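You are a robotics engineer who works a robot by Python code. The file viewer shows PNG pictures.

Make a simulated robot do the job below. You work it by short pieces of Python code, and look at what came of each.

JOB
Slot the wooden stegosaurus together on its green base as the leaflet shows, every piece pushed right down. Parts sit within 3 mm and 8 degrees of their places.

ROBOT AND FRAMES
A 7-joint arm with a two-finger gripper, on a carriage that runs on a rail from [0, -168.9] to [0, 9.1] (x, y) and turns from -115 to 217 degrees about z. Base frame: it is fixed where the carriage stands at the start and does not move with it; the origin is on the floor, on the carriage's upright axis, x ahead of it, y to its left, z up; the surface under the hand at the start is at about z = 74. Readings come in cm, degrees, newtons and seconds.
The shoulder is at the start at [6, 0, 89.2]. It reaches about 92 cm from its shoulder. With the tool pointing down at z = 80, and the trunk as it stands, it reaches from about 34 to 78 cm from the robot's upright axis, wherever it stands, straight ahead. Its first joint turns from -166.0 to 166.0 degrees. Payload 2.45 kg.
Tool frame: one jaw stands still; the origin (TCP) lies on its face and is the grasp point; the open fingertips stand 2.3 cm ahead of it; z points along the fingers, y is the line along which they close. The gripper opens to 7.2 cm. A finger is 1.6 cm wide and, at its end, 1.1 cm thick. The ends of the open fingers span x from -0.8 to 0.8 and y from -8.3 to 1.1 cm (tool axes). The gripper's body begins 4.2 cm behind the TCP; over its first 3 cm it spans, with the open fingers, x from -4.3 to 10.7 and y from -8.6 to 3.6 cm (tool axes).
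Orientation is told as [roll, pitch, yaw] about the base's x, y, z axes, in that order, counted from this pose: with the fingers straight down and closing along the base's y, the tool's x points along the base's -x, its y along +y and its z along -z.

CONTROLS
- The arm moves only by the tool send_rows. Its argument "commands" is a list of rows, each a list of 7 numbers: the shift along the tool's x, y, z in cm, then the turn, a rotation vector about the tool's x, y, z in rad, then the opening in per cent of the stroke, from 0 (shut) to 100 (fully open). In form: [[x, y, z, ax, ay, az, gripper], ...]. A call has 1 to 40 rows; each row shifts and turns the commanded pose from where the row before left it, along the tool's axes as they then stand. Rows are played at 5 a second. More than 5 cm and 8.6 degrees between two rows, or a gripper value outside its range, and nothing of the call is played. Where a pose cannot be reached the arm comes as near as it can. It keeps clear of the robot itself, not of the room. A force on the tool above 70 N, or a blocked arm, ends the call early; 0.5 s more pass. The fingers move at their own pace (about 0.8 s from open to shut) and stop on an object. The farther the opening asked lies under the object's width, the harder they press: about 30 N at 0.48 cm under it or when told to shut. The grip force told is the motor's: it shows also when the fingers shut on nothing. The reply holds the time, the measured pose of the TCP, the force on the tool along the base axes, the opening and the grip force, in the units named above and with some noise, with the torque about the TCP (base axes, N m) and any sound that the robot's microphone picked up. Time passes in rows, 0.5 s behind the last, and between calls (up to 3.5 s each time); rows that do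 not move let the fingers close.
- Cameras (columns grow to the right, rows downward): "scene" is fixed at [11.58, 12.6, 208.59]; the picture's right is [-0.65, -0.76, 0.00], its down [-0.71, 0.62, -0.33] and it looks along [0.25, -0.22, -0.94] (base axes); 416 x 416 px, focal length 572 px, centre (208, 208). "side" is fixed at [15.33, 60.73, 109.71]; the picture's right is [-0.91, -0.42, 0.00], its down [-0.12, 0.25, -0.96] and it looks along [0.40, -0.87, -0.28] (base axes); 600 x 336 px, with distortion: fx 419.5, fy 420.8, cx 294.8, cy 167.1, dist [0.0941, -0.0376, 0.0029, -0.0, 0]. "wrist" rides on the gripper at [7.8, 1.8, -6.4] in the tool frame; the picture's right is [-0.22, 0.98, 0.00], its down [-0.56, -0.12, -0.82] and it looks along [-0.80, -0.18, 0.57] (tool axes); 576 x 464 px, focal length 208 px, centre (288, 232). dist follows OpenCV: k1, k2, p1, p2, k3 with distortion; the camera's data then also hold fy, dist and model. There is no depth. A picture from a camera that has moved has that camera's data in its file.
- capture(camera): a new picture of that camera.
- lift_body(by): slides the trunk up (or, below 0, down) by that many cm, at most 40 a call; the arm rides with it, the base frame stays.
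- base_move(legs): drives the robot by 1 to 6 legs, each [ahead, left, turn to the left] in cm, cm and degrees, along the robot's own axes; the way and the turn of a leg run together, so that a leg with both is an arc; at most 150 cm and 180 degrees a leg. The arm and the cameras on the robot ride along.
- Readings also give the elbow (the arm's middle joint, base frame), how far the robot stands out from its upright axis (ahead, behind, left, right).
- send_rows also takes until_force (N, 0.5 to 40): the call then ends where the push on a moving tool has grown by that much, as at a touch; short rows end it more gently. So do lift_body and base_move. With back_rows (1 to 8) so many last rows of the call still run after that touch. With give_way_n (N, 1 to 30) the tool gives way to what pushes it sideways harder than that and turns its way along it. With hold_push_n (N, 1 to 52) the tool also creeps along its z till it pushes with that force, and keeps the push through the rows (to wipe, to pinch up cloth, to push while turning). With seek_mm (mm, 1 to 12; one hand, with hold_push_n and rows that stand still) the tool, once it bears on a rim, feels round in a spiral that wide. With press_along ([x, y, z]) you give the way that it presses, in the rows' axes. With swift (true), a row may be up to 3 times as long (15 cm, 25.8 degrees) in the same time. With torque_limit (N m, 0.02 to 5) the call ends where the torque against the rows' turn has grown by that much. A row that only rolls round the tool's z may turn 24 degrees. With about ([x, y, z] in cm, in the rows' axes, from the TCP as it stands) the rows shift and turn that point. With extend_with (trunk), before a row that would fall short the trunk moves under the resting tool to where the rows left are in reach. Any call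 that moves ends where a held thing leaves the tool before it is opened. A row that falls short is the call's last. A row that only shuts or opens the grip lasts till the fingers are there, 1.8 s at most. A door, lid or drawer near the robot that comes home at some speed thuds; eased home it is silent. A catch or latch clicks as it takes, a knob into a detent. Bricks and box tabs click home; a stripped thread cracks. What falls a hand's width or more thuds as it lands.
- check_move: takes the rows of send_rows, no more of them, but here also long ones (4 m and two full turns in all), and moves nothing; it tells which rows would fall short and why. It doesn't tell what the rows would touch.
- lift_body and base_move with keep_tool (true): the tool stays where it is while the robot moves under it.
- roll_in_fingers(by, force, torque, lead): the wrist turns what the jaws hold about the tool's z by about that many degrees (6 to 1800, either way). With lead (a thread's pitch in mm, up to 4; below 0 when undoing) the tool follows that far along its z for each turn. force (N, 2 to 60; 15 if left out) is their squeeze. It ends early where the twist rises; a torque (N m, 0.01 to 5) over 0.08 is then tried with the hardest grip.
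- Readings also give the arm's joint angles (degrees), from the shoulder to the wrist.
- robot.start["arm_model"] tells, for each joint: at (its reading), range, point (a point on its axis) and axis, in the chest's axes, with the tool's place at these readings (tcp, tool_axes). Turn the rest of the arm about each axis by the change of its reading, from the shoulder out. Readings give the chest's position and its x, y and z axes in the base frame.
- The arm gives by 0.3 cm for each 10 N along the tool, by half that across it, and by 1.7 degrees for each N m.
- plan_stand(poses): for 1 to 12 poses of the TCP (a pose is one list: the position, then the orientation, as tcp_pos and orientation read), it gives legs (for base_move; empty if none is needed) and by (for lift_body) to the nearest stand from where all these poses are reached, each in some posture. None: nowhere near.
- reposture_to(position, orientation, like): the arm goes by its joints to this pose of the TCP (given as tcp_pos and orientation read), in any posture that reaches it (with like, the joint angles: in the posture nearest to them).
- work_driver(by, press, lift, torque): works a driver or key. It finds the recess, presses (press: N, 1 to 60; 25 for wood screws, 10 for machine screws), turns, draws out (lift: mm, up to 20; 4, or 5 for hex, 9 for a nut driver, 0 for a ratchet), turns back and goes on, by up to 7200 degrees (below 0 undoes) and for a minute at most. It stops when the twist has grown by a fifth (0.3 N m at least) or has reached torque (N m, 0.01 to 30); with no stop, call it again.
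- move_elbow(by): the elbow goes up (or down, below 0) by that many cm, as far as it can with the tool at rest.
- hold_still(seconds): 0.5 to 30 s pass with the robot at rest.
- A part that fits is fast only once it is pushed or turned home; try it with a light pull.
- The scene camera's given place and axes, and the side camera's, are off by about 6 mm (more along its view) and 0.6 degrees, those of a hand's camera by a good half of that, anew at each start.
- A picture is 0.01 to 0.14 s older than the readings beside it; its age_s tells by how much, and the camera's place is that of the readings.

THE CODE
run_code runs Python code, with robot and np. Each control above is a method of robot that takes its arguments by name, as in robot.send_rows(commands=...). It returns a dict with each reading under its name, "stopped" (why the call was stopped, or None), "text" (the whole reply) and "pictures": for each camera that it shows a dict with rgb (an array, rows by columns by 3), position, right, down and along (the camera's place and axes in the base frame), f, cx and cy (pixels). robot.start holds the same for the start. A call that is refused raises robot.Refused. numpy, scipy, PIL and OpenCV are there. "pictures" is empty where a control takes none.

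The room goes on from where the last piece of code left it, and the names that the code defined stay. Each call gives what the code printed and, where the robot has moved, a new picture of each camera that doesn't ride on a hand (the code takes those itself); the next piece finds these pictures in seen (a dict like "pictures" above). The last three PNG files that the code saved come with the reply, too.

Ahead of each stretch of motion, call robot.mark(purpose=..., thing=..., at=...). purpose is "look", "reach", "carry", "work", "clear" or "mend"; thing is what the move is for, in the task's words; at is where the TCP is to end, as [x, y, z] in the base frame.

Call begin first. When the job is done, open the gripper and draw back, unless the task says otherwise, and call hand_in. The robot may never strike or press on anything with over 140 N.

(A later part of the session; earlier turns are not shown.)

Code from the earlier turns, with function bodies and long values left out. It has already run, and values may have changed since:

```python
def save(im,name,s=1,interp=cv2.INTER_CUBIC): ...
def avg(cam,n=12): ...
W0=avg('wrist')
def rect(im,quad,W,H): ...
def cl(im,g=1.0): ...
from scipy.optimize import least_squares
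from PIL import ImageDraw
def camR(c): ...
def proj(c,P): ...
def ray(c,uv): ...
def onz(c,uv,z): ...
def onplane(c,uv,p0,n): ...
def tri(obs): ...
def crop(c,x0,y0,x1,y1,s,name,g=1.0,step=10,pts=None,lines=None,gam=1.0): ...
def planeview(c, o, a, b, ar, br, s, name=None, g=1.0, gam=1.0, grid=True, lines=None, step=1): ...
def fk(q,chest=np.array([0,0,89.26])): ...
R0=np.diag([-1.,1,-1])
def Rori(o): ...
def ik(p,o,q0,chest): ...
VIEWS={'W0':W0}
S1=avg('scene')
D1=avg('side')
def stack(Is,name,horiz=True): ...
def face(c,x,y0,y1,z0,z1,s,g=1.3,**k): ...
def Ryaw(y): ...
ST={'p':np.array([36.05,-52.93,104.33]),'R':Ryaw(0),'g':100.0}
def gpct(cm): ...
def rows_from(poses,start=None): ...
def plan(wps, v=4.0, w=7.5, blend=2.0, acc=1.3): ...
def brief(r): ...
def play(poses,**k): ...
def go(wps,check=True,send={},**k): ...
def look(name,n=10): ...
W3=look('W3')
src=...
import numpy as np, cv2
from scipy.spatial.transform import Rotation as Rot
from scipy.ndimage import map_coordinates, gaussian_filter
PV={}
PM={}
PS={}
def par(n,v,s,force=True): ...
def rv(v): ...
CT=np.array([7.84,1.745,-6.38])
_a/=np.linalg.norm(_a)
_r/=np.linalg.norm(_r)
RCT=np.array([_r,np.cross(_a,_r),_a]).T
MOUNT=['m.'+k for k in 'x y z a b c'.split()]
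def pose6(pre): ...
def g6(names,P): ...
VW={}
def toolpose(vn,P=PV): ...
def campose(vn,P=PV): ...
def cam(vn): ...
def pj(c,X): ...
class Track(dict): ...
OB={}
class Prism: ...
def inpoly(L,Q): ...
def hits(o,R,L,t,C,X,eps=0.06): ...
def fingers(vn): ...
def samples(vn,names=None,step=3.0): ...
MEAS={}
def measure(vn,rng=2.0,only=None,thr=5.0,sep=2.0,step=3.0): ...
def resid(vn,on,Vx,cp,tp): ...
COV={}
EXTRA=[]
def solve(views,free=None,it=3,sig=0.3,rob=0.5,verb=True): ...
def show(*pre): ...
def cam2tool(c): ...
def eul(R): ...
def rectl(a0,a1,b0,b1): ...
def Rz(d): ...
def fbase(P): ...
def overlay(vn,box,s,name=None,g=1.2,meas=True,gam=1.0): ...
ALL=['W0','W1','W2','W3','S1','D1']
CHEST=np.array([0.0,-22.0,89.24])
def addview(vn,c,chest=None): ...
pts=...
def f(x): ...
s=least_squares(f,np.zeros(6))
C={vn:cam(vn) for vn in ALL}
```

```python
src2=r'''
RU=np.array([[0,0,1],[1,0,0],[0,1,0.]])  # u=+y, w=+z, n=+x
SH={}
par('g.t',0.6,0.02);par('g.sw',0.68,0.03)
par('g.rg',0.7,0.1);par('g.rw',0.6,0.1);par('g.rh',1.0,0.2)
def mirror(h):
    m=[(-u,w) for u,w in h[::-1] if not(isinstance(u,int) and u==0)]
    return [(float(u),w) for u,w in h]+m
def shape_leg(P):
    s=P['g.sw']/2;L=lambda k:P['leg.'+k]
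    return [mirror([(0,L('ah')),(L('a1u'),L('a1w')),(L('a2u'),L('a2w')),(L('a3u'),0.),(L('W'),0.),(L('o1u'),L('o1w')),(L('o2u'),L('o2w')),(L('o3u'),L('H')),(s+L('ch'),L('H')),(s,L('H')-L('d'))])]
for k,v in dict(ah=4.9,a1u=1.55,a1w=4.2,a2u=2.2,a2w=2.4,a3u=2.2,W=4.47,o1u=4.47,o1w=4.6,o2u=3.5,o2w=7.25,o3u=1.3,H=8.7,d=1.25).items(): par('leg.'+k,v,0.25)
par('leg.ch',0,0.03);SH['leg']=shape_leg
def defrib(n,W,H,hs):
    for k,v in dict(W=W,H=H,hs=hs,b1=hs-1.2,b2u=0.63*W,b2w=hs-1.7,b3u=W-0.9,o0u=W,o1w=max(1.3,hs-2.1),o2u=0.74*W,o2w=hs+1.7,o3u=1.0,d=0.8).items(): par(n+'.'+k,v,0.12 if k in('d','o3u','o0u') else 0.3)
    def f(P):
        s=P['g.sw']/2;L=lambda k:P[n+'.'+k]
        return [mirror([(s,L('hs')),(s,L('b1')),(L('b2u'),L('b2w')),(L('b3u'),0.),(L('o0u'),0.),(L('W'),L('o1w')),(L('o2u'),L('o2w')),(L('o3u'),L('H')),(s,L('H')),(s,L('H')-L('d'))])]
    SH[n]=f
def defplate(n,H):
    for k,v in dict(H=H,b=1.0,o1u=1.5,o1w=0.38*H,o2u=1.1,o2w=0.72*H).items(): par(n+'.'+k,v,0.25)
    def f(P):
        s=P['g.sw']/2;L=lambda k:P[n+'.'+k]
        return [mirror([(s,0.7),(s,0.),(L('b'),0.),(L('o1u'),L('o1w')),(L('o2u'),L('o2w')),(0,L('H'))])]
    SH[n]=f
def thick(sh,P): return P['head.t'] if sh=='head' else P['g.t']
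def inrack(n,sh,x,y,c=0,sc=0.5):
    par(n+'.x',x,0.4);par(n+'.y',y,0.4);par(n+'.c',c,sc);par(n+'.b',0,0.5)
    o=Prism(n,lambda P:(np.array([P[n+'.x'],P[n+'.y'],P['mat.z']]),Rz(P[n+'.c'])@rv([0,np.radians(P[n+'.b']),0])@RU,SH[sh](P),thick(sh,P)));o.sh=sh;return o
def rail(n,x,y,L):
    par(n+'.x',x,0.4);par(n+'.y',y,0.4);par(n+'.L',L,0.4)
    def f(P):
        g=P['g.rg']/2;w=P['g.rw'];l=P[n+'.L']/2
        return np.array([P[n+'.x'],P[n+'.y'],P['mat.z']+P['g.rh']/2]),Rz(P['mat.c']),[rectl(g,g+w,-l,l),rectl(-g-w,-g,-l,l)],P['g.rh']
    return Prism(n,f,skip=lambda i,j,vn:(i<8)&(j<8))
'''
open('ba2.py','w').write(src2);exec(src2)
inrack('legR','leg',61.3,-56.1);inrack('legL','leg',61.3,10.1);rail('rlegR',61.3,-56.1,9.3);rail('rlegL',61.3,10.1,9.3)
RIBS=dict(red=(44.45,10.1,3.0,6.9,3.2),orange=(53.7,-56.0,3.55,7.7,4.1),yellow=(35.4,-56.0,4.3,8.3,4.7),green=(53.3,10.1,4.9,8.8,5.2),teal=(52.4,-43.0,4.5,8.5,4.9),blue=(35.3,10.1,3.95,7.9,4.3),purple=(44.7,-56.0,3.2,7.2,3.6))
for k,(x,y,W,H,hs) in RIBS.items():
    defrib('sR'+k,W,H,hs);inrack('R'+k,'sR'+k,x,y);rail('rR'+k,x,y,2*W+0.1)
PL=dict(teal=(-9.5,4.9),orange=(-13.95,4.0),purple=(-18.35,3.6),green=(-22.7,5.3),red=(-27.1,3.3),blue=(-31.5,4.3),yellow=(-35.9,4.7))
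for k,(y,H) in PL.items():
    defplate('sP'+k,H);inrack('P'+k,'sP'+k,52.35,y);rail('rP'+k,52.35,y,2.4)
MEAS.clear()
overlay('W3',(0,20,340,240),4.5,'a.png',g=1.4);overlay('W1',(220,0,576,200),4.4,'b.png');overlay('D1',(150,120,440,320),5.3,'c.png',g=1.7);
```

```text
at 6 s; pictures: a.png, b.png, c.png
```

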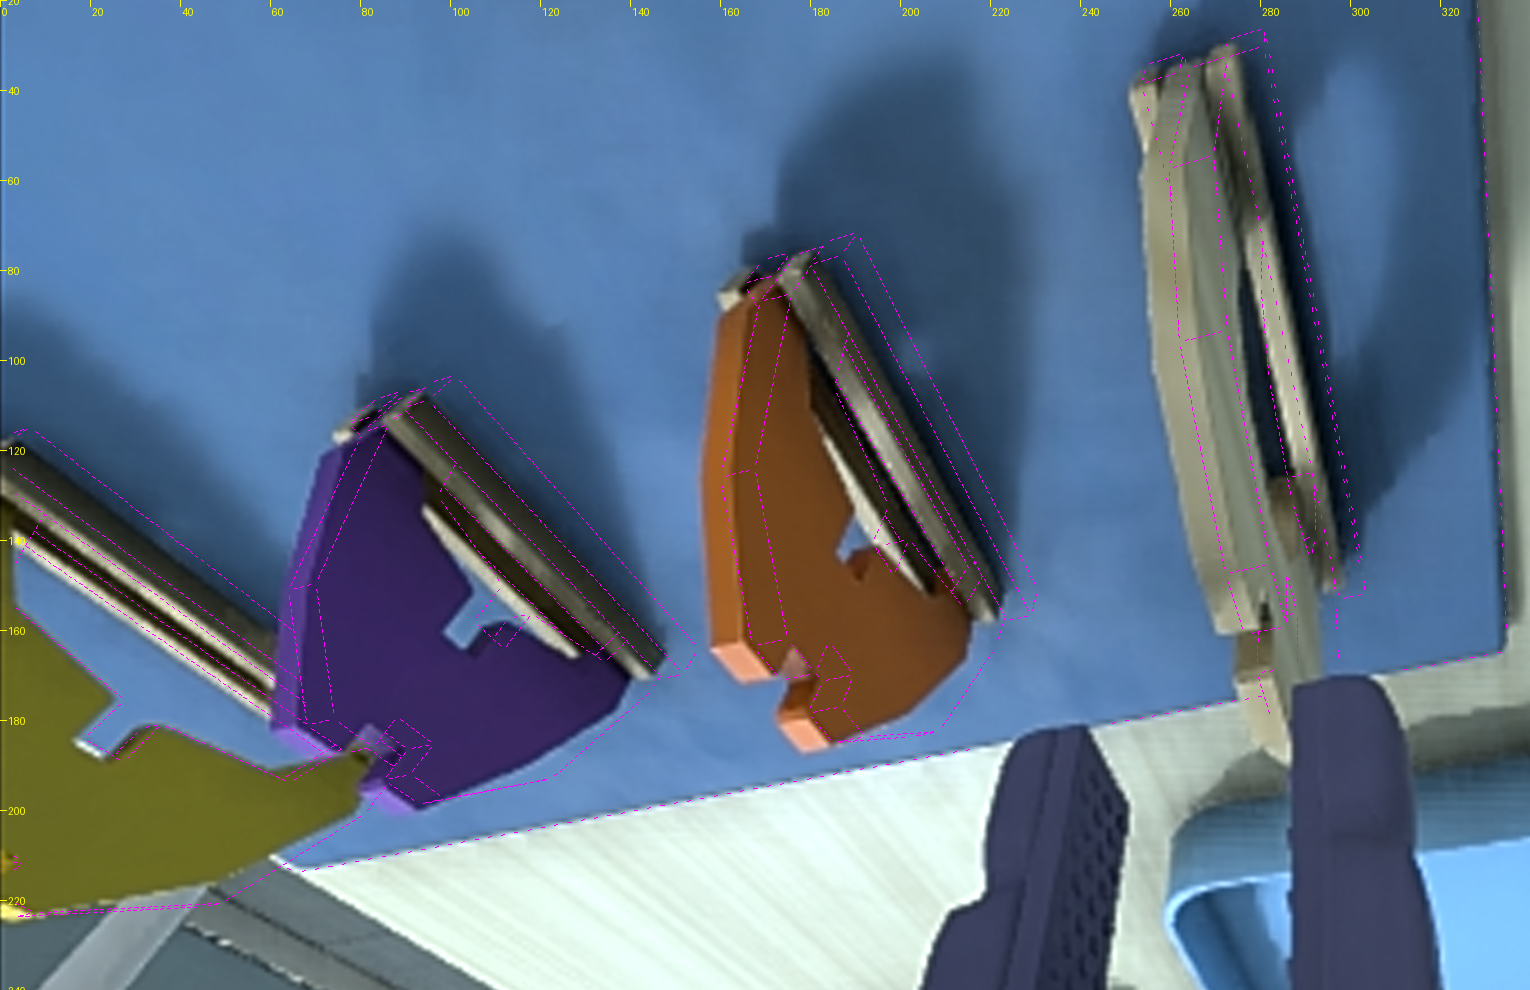

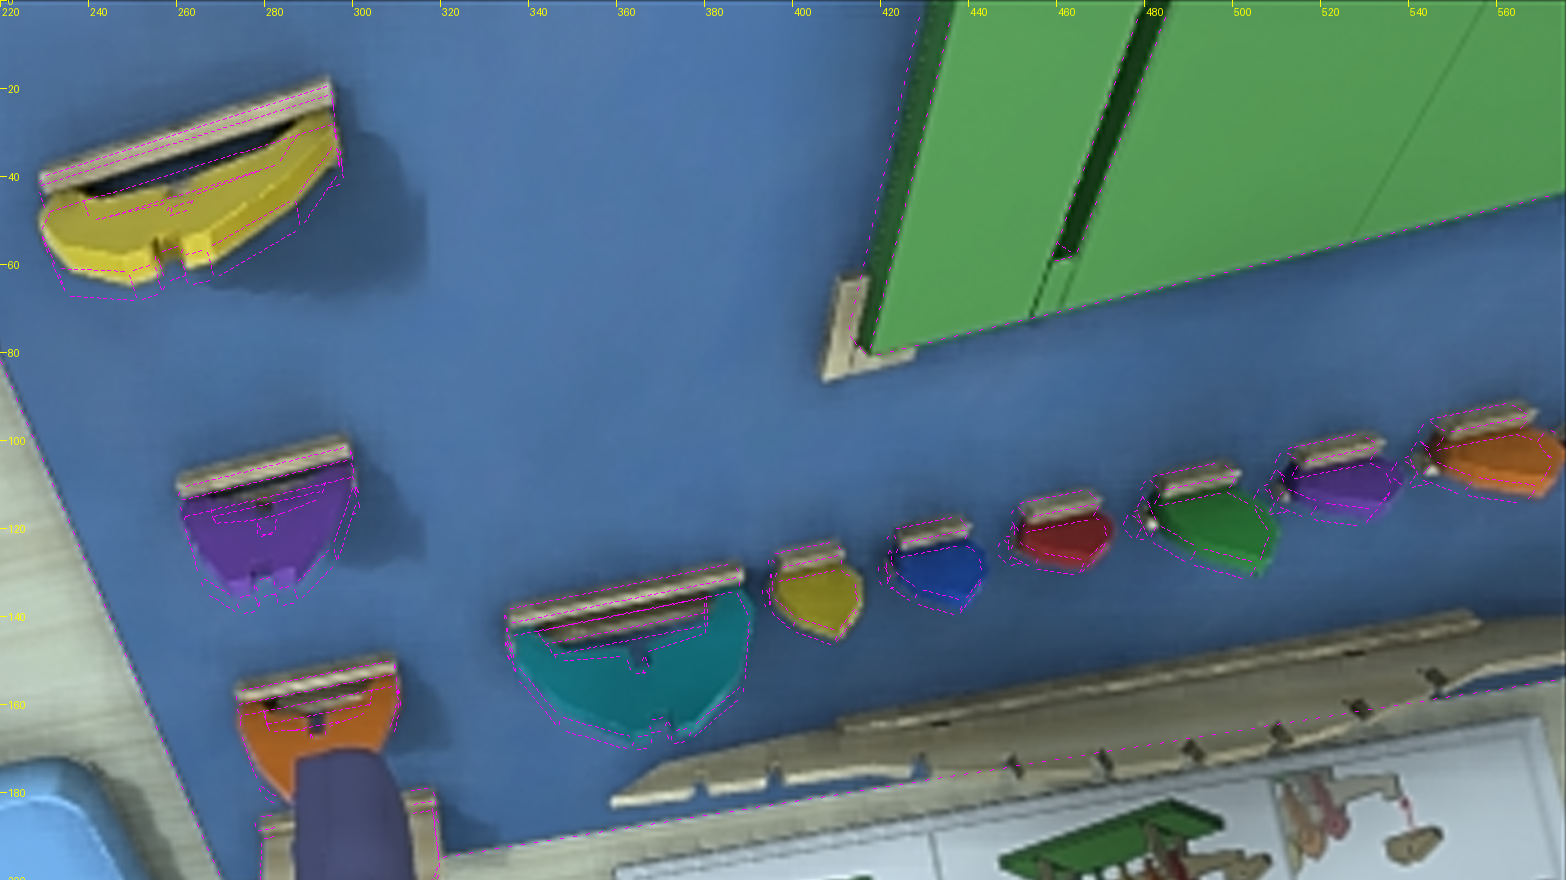

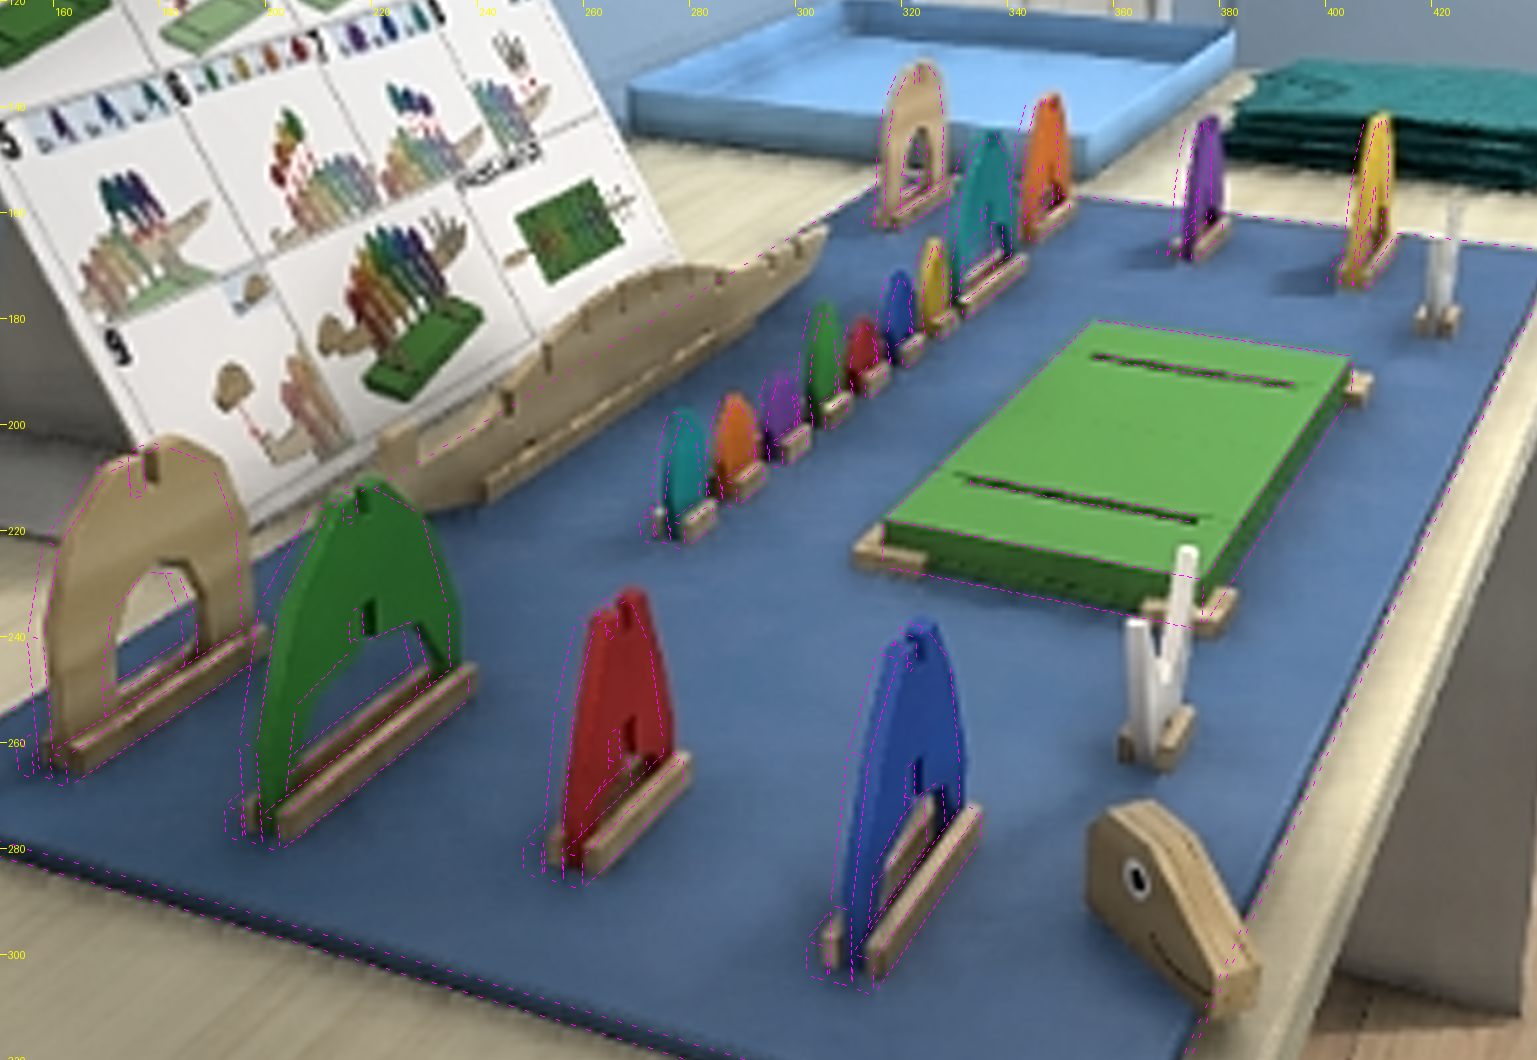

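```python
def setp(n,v,s=None):
    PV[n]=PM[n]=float(v)
    if s is not None: PS[n]=s
for n in list(OB):
    if n not in('mat','base'): setp(n+'.x',PV[n+'.x']-0.3)
for n in('Rorange','rRorange','Rpurple','rRpurple'): setp(n+'.x',PV[n+'.x']-0.08)
setp('g.rw',0.5);setp('g.rh',0.9)
for n in ('sRorange','sRpurple','sRyellow'): setp(n+'.o2u',PV[n+'.o2u']-0.15)
camp=set(MOUNT+[n for vn in ALL for n in VW[vn]['pn']])
for rng in (3,3,2.5):
    for vn in ALL: measure(vn,rng)
    solve(ALL,free=lambda n:n not in camp and not n.startswith(('mat','base')),rob=rng/3)
for rng in (2,1.5):
    for vn in ALL: measure(vn,rng)
    solve(ALL,rob=rng/3)
show('m','g','mat','base','leg',*[n for n in OB if n not in('mat','base')])
overlay('W3',(0,20,340,240),4.5,'a.png',g=1.4);
C={vn:cam(vn) for vn in ALL}
stack([face(C['W0'],60.7,-1,-44,74,82,36),face(C['W1'],60.7,-1,-44,74,82,36),face(C['D1'],60.7,-1,-44,74,82,36,g=1.7)],'b.png',False)
stack([face(C['W0'],29.9,-42,-52,74,83,50),face(C['D1'],30.4,4,-6,74,83,50,g=1.7),face(C['S1'],30.4,4,-6,74,83,50,g=1.4)],'c.png');
```

```text
{'W0': (866, 0.24), 'W1': (620, 0.27), 'W2': (371, 0.35), 'W3': (688, 0.55), 'S1': (417, 0.12), 'D1': (571, 0.36)}
{'W0': (816, 0.21), 'W1': (604, 0.22), 'W2': (423, 0.27), 'W3': (756, 0.3), 'S1': (374, 0.1), 'D1': (562, 0.29)}
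{'W0': (889, 0.19), 'W1': (619, 0.22), 'W2': (447, 0.23), 'W3': (810, 0.29), 'S1': (391, 0.1), 'D1': (606, 0.27)}
{'W0': (928, 0.18), 'W1': (633, 0.22), 'W2': (441, 0.22), 'W3': (817, 0.22), 'S1': (424, 0.16), 'D1': (635, 0.27)}
{'W0': (927, 0.18), 'W1': (632, 0.19), 'W2': (434, 0.21), 'W3': (792, 0.21), 'S1': (407, 0.16), 'D1': (614, 0.26)}
m.x=0.042(0.047)  y=-0.032(0.046)  z=-0.042(0.267)  a=-0.025(0.045)  b=-0.390(0.056)  c=0.216(0.075)
g.t=0.574(0.004)  sw=0.703(0.008)  rg=0.753(0.011)  rw=0.468(0.008)  rh=1.026(0.020)
mat.x=45.971(0.055)  y=-22.945(0.062)  z=74.611(0.273)  c=0.024(0.074)  w=38.936(0.055)  l=81.814(0.118)  t=0.500(0.100)
base.x=38.029(0.052)  y=-22.983(0.051)  c=-0.042(0.099)  h=1.807(0.036)  w=12.000(0.030)  l=25.991(0.045)  s=16.002(0.028)  sw=0.690(0.017)  sl=9.088(0.032)
leg.ah=5.285(0.060)  a1u=1.473(0.057)  a1w=4.612(0.079)  a2u=2.261(0.028)  a2w=2.868(0.100)  a3u=2.130(0.033)  W=4.453(0.018)  o1u=4.543(0.019)  o1w=4.750(0.074)  o2u=3.476(0.048)  o2w=7.426(0.065)  o3u=1.595(0.030)  H=8.874(0.027)  d=1.135(0.031)  ch=0.035(0.013)
legR.x=61.015(0.044)  y=-55.963(0.040)  c=0.114(0.127)  b=-0.267(0.109)
legL.x=61.019(0.093)  y=10.030(0.097)  c=-0.198(0.237)  b=0.178(0.238)
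rlegR.x=60.974(0.043)  y=-55.968(0.043)  L=9.058(0.039)
rlegL.x=61.098(0.110)  y=10.035(0.107)  L=9.187(0.092)
Rred.x=44.114(0.125)  y=9.949(0.179)  c=0.074(0.488)  b=-0.026(0.443)
rRred.x=44.060(0.107)  y=10.127(0.178)  L=5.984(0.259)
Rorange.x=52.978(0.038)  y=-55.958(0.035)  c=-0.368(0.159)  b=0.198(0.114)
rRorange.x=53.447(0.039)  y=-55.811(0.040)  L=6.824(0.038)
Ryellow.x=34.980(0.037)  y=-55.953(0.036)  c=-0.187(0.122)  b=0.331(0.114)
rRyellow.x=35.010(0.037)  y=-55.944(0.037)  L=8.552(0.031)
Rgreen.x=52.999(0.094)  y=10.114(0.107)  c=0.172(0.433)  b=0.032(0.396)
rRgreen.x=53.040(0.086)  y=10.045(0.124)  L=9.982(0.184)
Rteal.x=51.969(0.070)  y=-42.937(0.043)  c=-0.138(0.400)  b=-0.204(0.434)
rRteal.x=52.002(0.044)  y=-42.918(0.049)  L=9.054(0.064)
Rblue.x=35.069(0.103)  y=10.025(0.127)  c=0.125(0.435)  b=0.043(0.388)
rRblue.x=35.051(0.099)  y=10.093(0.151)  L=7.823(0.183)
Rpurple.x=43.992(0.038)  y=-55.960(0.033)  c=0.052(0.173)  b=0.045(0.142)
rRpurple.x=44.476(0.036)  y=-55.830(0.040)  L=6.041(0.045)
Pteal.x=52.075(0.089)  y=-9.456(0.087)  c=0.011(0.495)  b=0.004(0.480)
rPteal.x=52.023(0.071)  y=-9.437(0.076)  L=2.238(0.071)
Porange.x=52.023(0.071)  y=-13.860(0.071)  c=0.019(0.453)  b=-0.013(0.432)
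rPorange.x=52.025(0.063)  y=-13.892(0.066)  L=2.254(0.047)
Ppurple.x=52.025(0.070)  y=-18.279(0.072)  c=0.028(0.473)  b=0.107(0.455)
rPpurple.x=52.009(0.059)  y=-18.295(0.063)  L=2.321(0.050)
Pgreen.x=52.017(0.072)  y=-22.673(0.068)  c=-0.085(0.484)  b=0.201(0.429)
rPgreen.x=52.020(0.056)  y=-22.661(0.060)  L=2.238(0.055)
Pred.x=52.007(0.068)  y=-27.118(0.057)  c=-0.053(0.486)  b=0.050(0.494)
rPred.x=52.003(0.054)  y=-27.092(0.056)  L=2.234(0.053)
Pblue.x=52.040(0.078)  y=-31.485(0.061)  c=-0.037(0.492)  b=-0.028(0.491)
rPblue.x=52.011(0.052)  y=-31.441(0.056)  L=2.234(0.067)
Pyellow.x=52.037(0.064)  y=-35.874(0.049)  c=-0.007(0.483)  b=-0.019(0.487)
rPyellow.x=51.974(0.051)  y=-35.861(0.054)  L=2.248(0.067)
at 6 s; pictures: a.png, b.png, c.png
```

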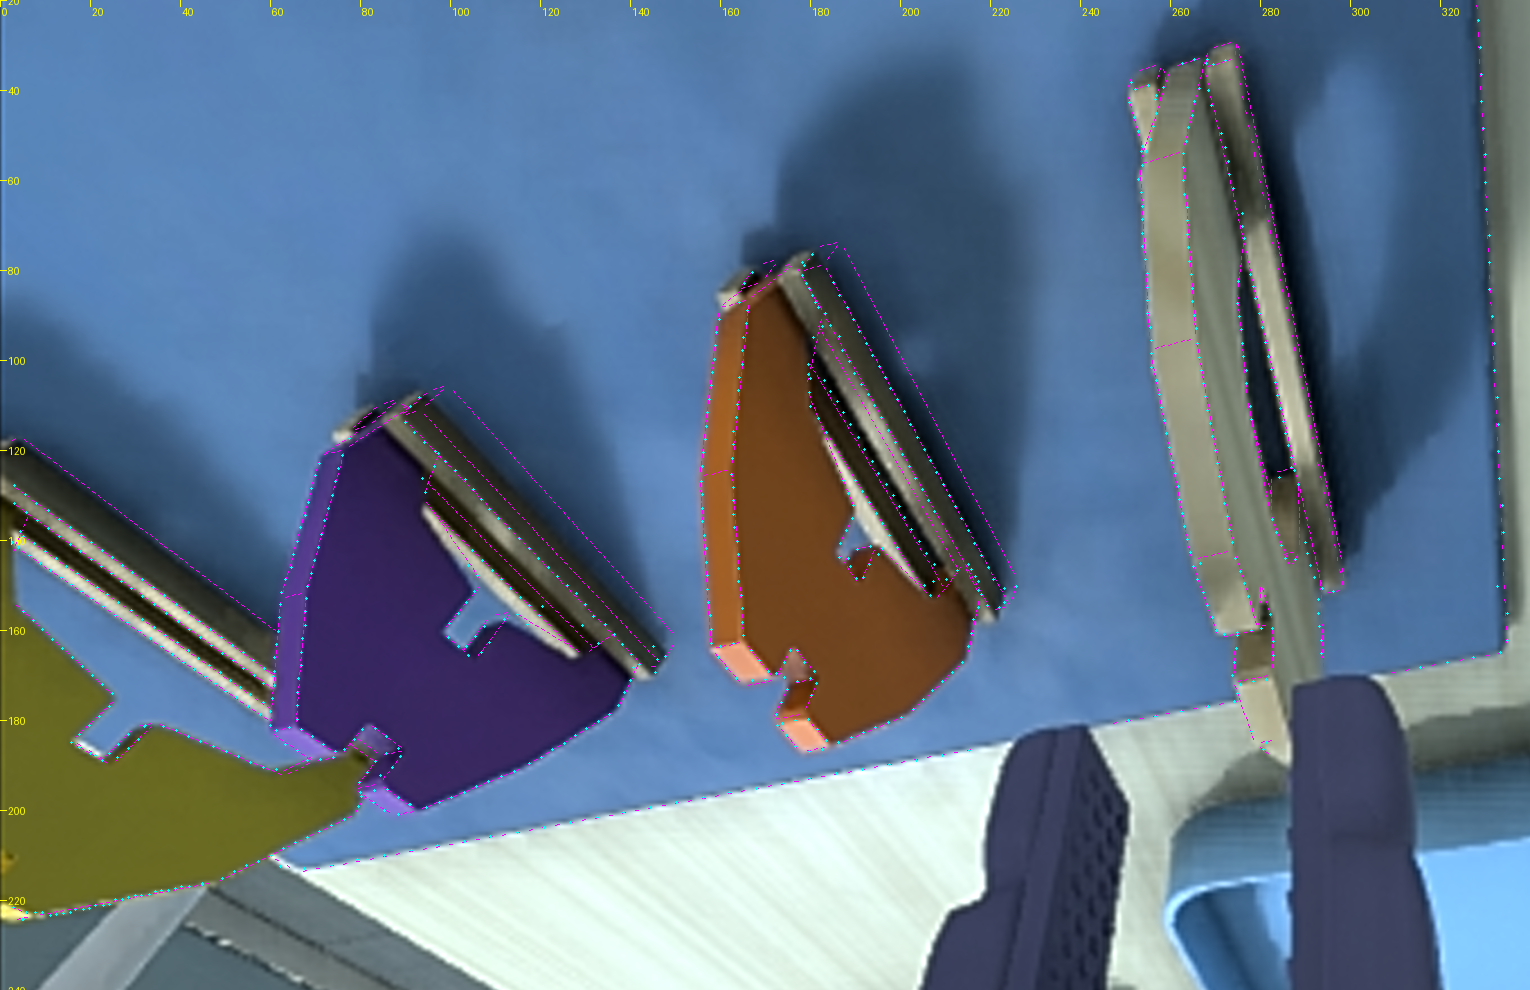

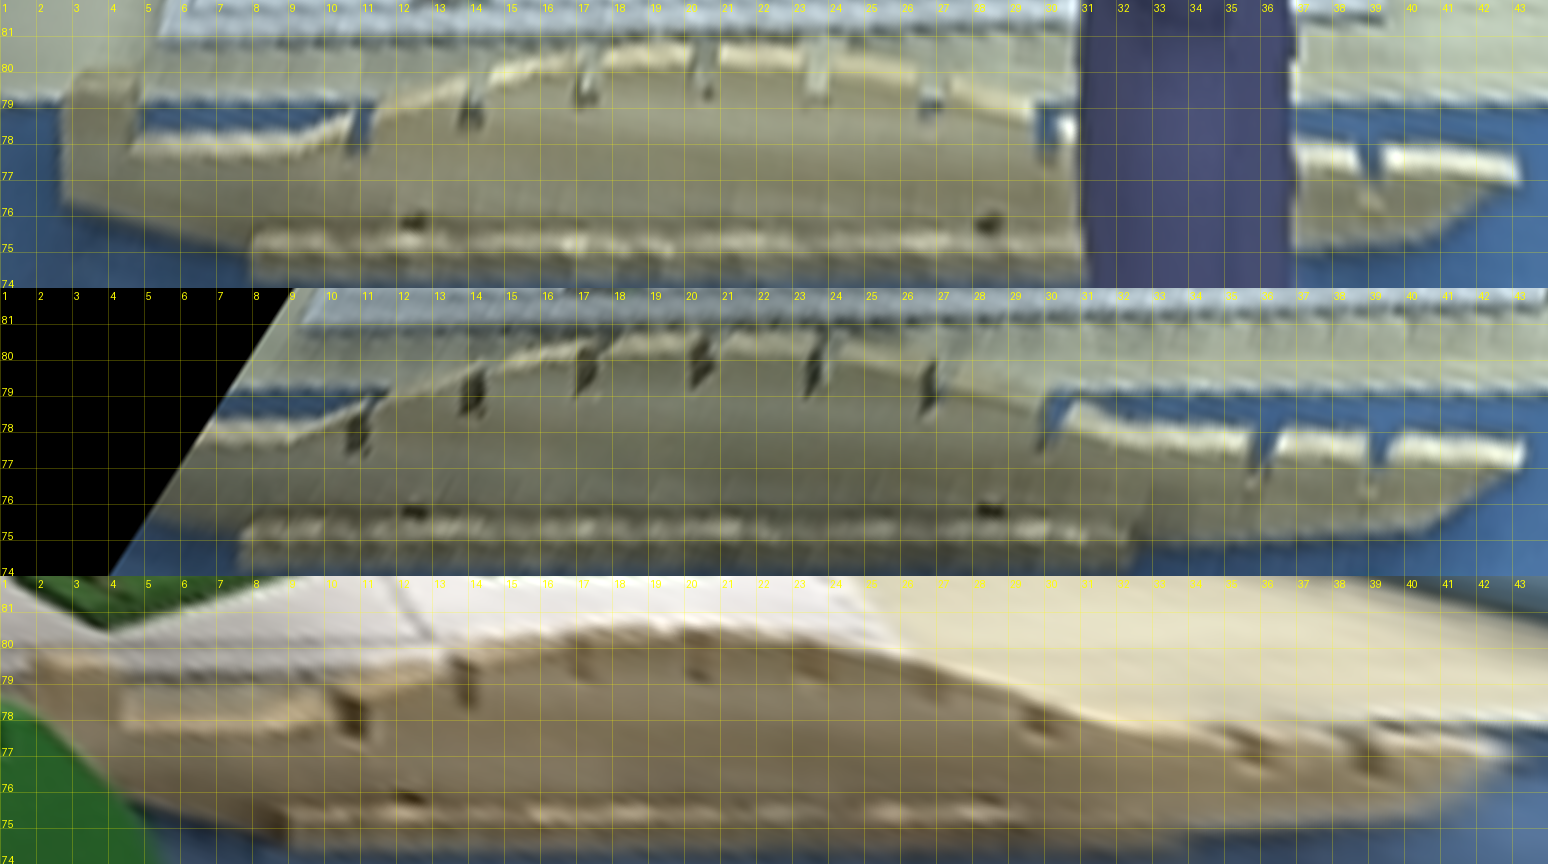

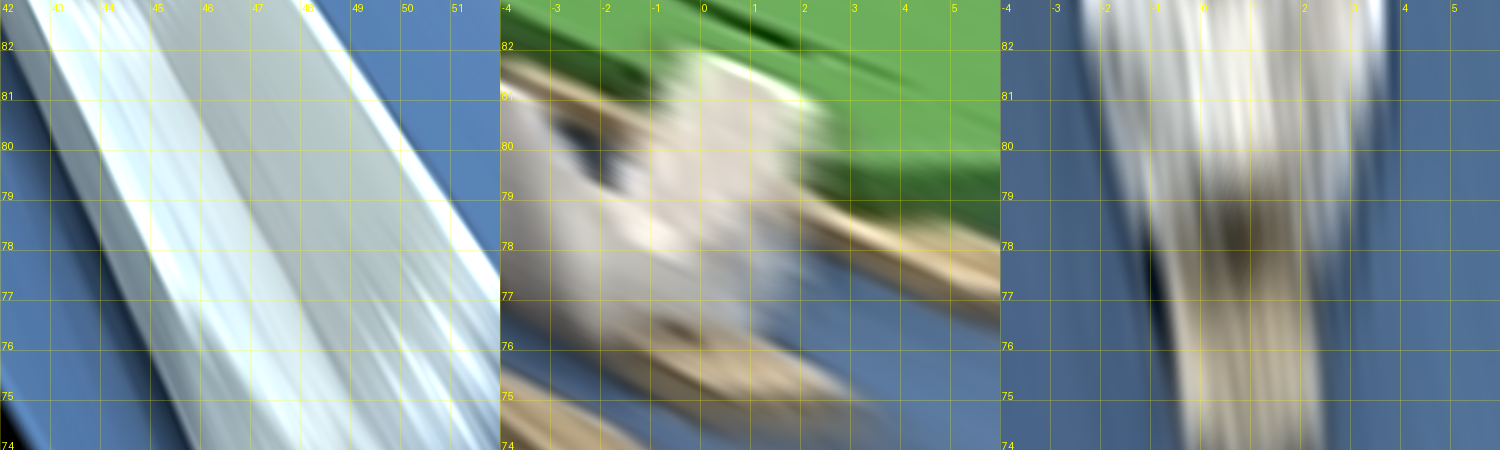

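```python
for n in('orange','purple'):
    setp('rR'+n+'.x',PV['R'+n+'.x']);setp('rR'+n+'.y',PV['R'+n+'.y']);setp('rR'+n+'.L',2*PV['sR'+n+'.W'])
src3=r'''
COL=['red','orange','yellow','green','teal','blue','purple']
for i,(a,b) in enumerate([(3.6,3.85),(4.6,4.8),(5.3,5.4),(5.6,5.6),(5.45,5.35),(4.85,4.7),(3.85,3.6),(2.9,2.87),(2.75,2.7)]):
    par('sp.ha%d'%i,a,0.2);par('sp.hb%d'%i,b,0.2);par('sp.f%d'%i,(a+b)/2-(1.15 if i<7 else 0.95),0.2)
for k,v in dict(p=3.2,t7=-15.55,t8=-18.7,n0=17.7,n1=15.8,nh=4.9,nw=3.05,k1u=11.4,k1w=3.05,k2u=-11.6,k2w=3.1,eu=-22.7,ew=2.35,ew2=2.1,b1u=-19.9,b1w=0.7,b2u=-12.0,b3u=11.4,nb=1.8,bd=1.3).items(): par('sp.'+k,v,0.25)
PS['sp.p']=0.02;par('sp.bs',8.0,0.02);par('sp.bo',0,0.03)
def slotu(i,P=PV): return (3-i)*P['sp.p'] if i<7 else P['sp.t%d'%i]
def shape_spine(P):
    s=P['g.sw']/2;L=lambda k:P['sp.'+k]
    V=[(L('n0'),L('nb')),(L('n0'),L('nh')),(L('n1'),L('nh')),(L('n1'),L('nw')),(L('k1u'),L('k1w'))]
    for i in range(9):
        u=slotu(i,P)
        if i==7: V.append((L('k2u'),L('k2w')))
        V+=[(u+s,L('ha%d'%i)),(u+s,L('f%d'%i)),(u-s,L('f%d'%i)),(u-s,L('hb%d'%i))]
    V+=[(L('eu'),L('ew')),(L('eu'),L('ew2')),(L('b1u'),L('b1w')),(L('b2u'),0.)]
    for u in(L('bo')-L('bs'),L('bo')+L('bs')): V+=[(u-s,0.),(u-s,L('bd')),(u+s,L('bd')),(u+s,0.)]
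    V.append((L('b3u'),0.));return [V]
SH['spine']=shape_spine
'''
open('ba3.py','w').write(src3);exec(src3)
inrack('spine','spine',61.0,-20.4,sc=0.2);rail('rspine',61.0,-20.4,24.3)
for rng in (1.5,1.5,1.5):
    for vn in ALL: measure(vn,rng)
    solve(ALL,rob=rng/3)
show('m','g','mat','base','leg','legR','rlegR','spine','sp','rspine')
Is=[]
for vn in('W1','W2','W3'):
    c=cam(vn);p,R=toolpose(vn);w=VW[vn]['w']
    L=[proj(c,np.array([[.8,y,-2],[.8,y,2.3],[-.8,y,2.3],[-.8,y,-2]])@R.T+p) for y in(0,-w)]
    Is.append(crop(c,{'W1':130,'W2':170,'W3':200}[vn],160,{'W1':200,'W2':240,'W3':320}[vn],280,6,'tmp.jpg',2.2,lines=L))
stack(Is,'a.png');overlay('W0',(240,100,480,220),6.5,'b.png');
```

```text
{'W0': (986, 0.17), 'W1': (811, 0.19), 'W2': (460, 0.2), 'W3': (771, 0.19), 'S1': (517, 0.13), 'D1': (626, 0.27)}
{'W0': (977, 0.17), 'W1': (805, 0.19), 'W2': (457, 0.21), 'W3': (794, 0.19), 'S1': (514, 0.14), 'D1': (625, 0.25)}
{'W0': (972, 0.17), 'W1': (804, 0.19), 'W2': (455, 0.2), 'W3': (780, 0.19), 'S1': (510, 0.14), 'D1': (632, 0.26)}
m.x=0.038(0.045)  y=-0.032(0.045)  z=-0.040(0.267)  a=-0.014(0.044)  b=-0.395(0.055)  c=0.225(0.072)
g.t=0.574(0.004)  sw=0.699(0.008)  rg=0.754(0.010)  rw=0.465(0.007)  rh=1.033(0.022)
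mat.x=45.976(0.053)  y=-22.956(0.059)  z=74.625(0.272)  c=0.014(0.071)  w=38.911(0.052)  l=81.780(0.111)  t=0.500(0.100)
base.x=38.039(0.050)  y=-22.988(0.049)  c=-0.040(0.097)  h=1.795(0.037)  w=11.999(0.030)  l=25.988(0.044)  s=15.992(0.027)  sw=0.684(0.018)  sl=9.089(0.032)
leg.ah=5.278(0.060)  a1u=1.473(0.057)  a1w=4.601(0.078)  a2u=2.264(0.028)  a2w=2.868(0.098)  a3u=2.125(0.033)  W=4.457(0.018)  o1u=4.541(0.019)  o1w=4.770(0.070)  o2u=3.463(0.049)  o2w=7.430(0.066)  o3u=1.594(0.030)  H=8.865(0.027)  d=1.126(0.030)  ch=0.038(0.013)
legR.x=61.012(0.043)  y=-55.964(0.039)  c=0.157(0.121)  b=-0.287(0.104)
rlegR.x=60.962(0.042)  y=-55.963(0.042)  L=9.052(0.039)
spine.x=61.036(0.063)  y=-20.481(0.059)  c=0.042(0.105)  b=0.207(0.368)
sp.ha0=3.597(0.186)  hb0=3.858(0.191)  f0=2.601(0.061)  ha1=4.607(0.191)  hb1=4.846(0.188)  f1=3.694(0.058)  ha2=5.416(0.059)  hb2=5.449(0.057)  f2=4.308(0.067)  ha3=5.591(0.059)  hb3=5.593(0.061)  f3=4.420(0.073)  ha4=5.408(0.067)  hb4=5.338(0.081)  f4=4.253(0.073)  ha5=4.871(0.075)  hb5=4.693(0.121)  f5=3.604(0.076)  ha6=3.901(0.115)  hb6=3.596(0.119)  f6=2.672(0.146)  ha7=2.821(0.107)  hb7=2.803(0.121)  f7=2.021(0.139)  ha8=2.658(0.124)  hb8=2.672(0.098)  f8=1.821(0.160)  p=3.201(0.008)  t7=-15.504(0.067)  t8=-18.707(0.071)  n0=17.784(0.049)  n1=16.008(0.058)  nh=4.724(0.073)  nw=3.060(0.080)  k1u=11.398(0.244)  k1w=3.076(0.073)  k2u=-11.583(0.228)  k2w=2.978(0.100)  eu=-22.651(0.226)  ew=2.394(0.101)  ew2=2.190(0.174)  b1u=-19.987(0.177)  b1w=0.633(0.083)  b2u=-11.957(0.246)  b3u=11.468(0.213)  nb=1.739(0.092)  bd=1.313(0.099)  bs=8.010(0.019)  bo=0.010(0.026)
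rspine.x=61.034(0.084)  y=-20.481(0.175)  L=24.326(0.331)
at 6 s; pictures: a.png, b.png
```

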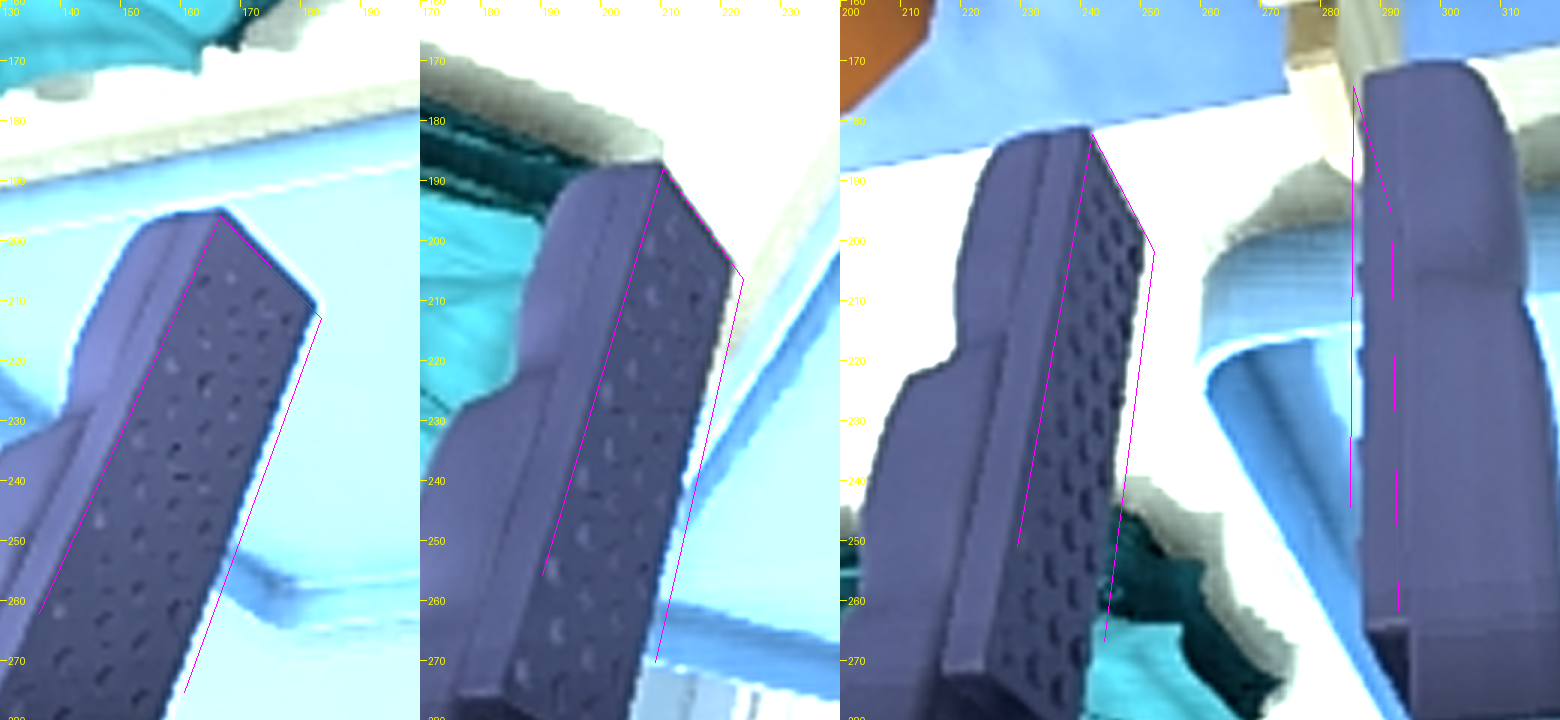

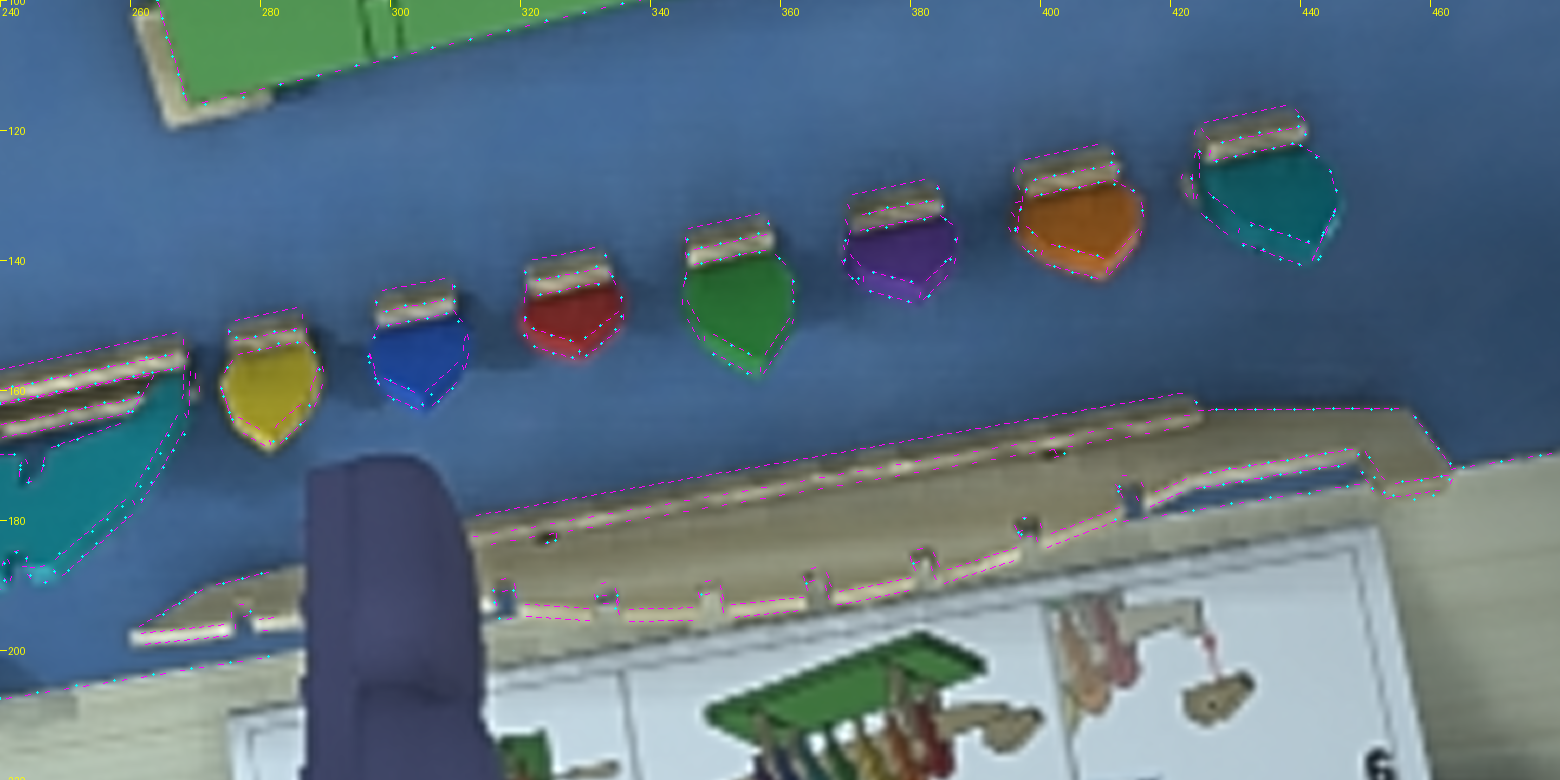

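```python
def sync(vn):
    p,R=toolpose(vn);ST['p']=p.copy();ST['R']=R.copy();print('pose',vn,p,eul(R))
def snap(vn,n=10):
    c=look(vn,n);addview(vn,c);print('read',vn,VW[vn]['p0'],eul(VW[vn]['R0']),'err vs cmd',VW[vn]['p0']-ST['p'],np.degrees(Rot.from_matrix(VW[vn]['R0']@ST['R'].T).as_rotvec()))
    return c
def hold(poses,g,n=1): return poses+[(poses[-1][0],poses[-1][1],g)]*n
sync('W3')
ps=plan([([61.58,-55.96,83.2],-90,gpct(1.6),0.8),([61.32,-55.96,82.6],-90,None)],v=2.2,acc=0.9)
r=play(hold(ps,0))
snap('W4')
def inhand(n,sh,src,vn,views):
    # start from the pose that object src had when view vn was taken
    o,R,_,_=OB[src].fn(PV);p,Q=toolpose(vn);o0=Q.T@(o-p);R1=Q.T@R
    # the jaws square the part
    nn=R1[:,2];tgt=np.array([0,np.sign(nn[1]),0]);A=rv(np.cross(nn,tgt));piv=np.array([0,o0[1],1.0]);o0=piv+A@(o0-piv);R1=A@R1
    o0[1]=-thick(sh,PV)/2+0.02
    for k,s in zip('xyzabc',(0.1,0.08,0.1,0.5,0.7,0.5)): par(n+'.'+k,0,s)
    names=pose6(n)
    def f(P):
        t,A=g6(names,P);pv=np.array([0,o0[1],1.0]);return pv+A@(o0-pv)+t,A@R1,SH[sh](P),thick(sh,P)
    ob=Prism(n,f,views=set(views),tool=True);ob.sh=sh;return ob
def leave(src):
    OB[src].views={v for v in VW if OB[src].on(v)}
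leave('legR');OB['legR'].views.discard('W4')
inhand('hlegR','leg','legR','W4',['W4'])
ALL.append('W4')
for rng in (2.5,1.5,1.5):
    measure('W4',rng);solve(ALL,rob=rng/3)
show('m','hlegR','W4');print(toolpose('W4')[0],eul(toolpose('W4')[1]));o,R,_,_=OB['hlegR'].fn(PV);print(o,R)
overlay('W4',(150,0,400,280),3.6,'a.png',g=1.5);
```

```text
pose W3 [ 61.781 -55.742  88.009] [  0.114   0.045 -89.887]
t 8.0 tcp [61.34, -55.97, 82.57] [-0.2, -0.2, -90.2] F [-0.3, 0.5, -0.6] M [-0.02, 0.06, 0.03] w 0.58 29.3 q [22.0, 52.8, -19.8, 64.5, -4.8, 77.2, 26.8] stop None
    ["joints allow a turn about the tool's z of: [220.0, -230.0]"]
   cmd [ 61.32 -55.96  82.6 ] rows 6 chest [0.01, -22.09, 89.17]
read W4 [ 61.399 -55.999  82.559] [ -0.168  -0.259 -90.124] err vs cmd [ 0.079 -0.039 -0.041] [-0.259  0.168 -0.124]
{'W0': (972, 0.18), 'W1': (804, 0.2), 'W2': (455, 0.23), 'W3': (780, 0.2), 'S1': (510, 0.14), 'D1': (632, 0.26), 'W4': (801, 0.21)}
{'W0': (972, 0.17), 'W1': (804, 0.2), 'W2': (455, 0.23), 'W3': (780, 0.19), 'S1': (510, 0.14), 'D1': (632, 0.26), 'W4': (823, 0.2)}
{'W0': (972, 0.17), 'W1': (804, 0.2), 'W2': (455, 0.23), 'W3': (780, 0.19), 'S1': (510, 0.14), 'D1': (632, 0.26), 'W4': (830, 0.2)}
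m.x=0.059(0.039)  y=-0.039(0.037)  z=-0.033(0.103)  a=-0.013(0.039)  b=-0.419(0.049)  c=0.222(0.069)
hlegR.x=-0.043(0.044)  y=-0.027(0.034)  z=-0.001(0.094)  a=-0.164(0.108)  b=-0.108(0.248)  c=-0.368(0.168)
W4.x=-0.021(0.026)  y=0.019(0.026)  z=-0.002(0.024)  a=-0.002(0.045)  b=0.045(0.038)  c=0.020(0.036)
[ 61.378 -55.98   82.558] [ -0.214  -0.262 -90.104]
[ 0.015 -0.275  7.934] [[ 1.    -0.003  0.006]
 [-0.006 -0.003  1.   ]
 [-0.003 -1.    -0.003]]
at 8 s; pictures: scene, side, a.png
```

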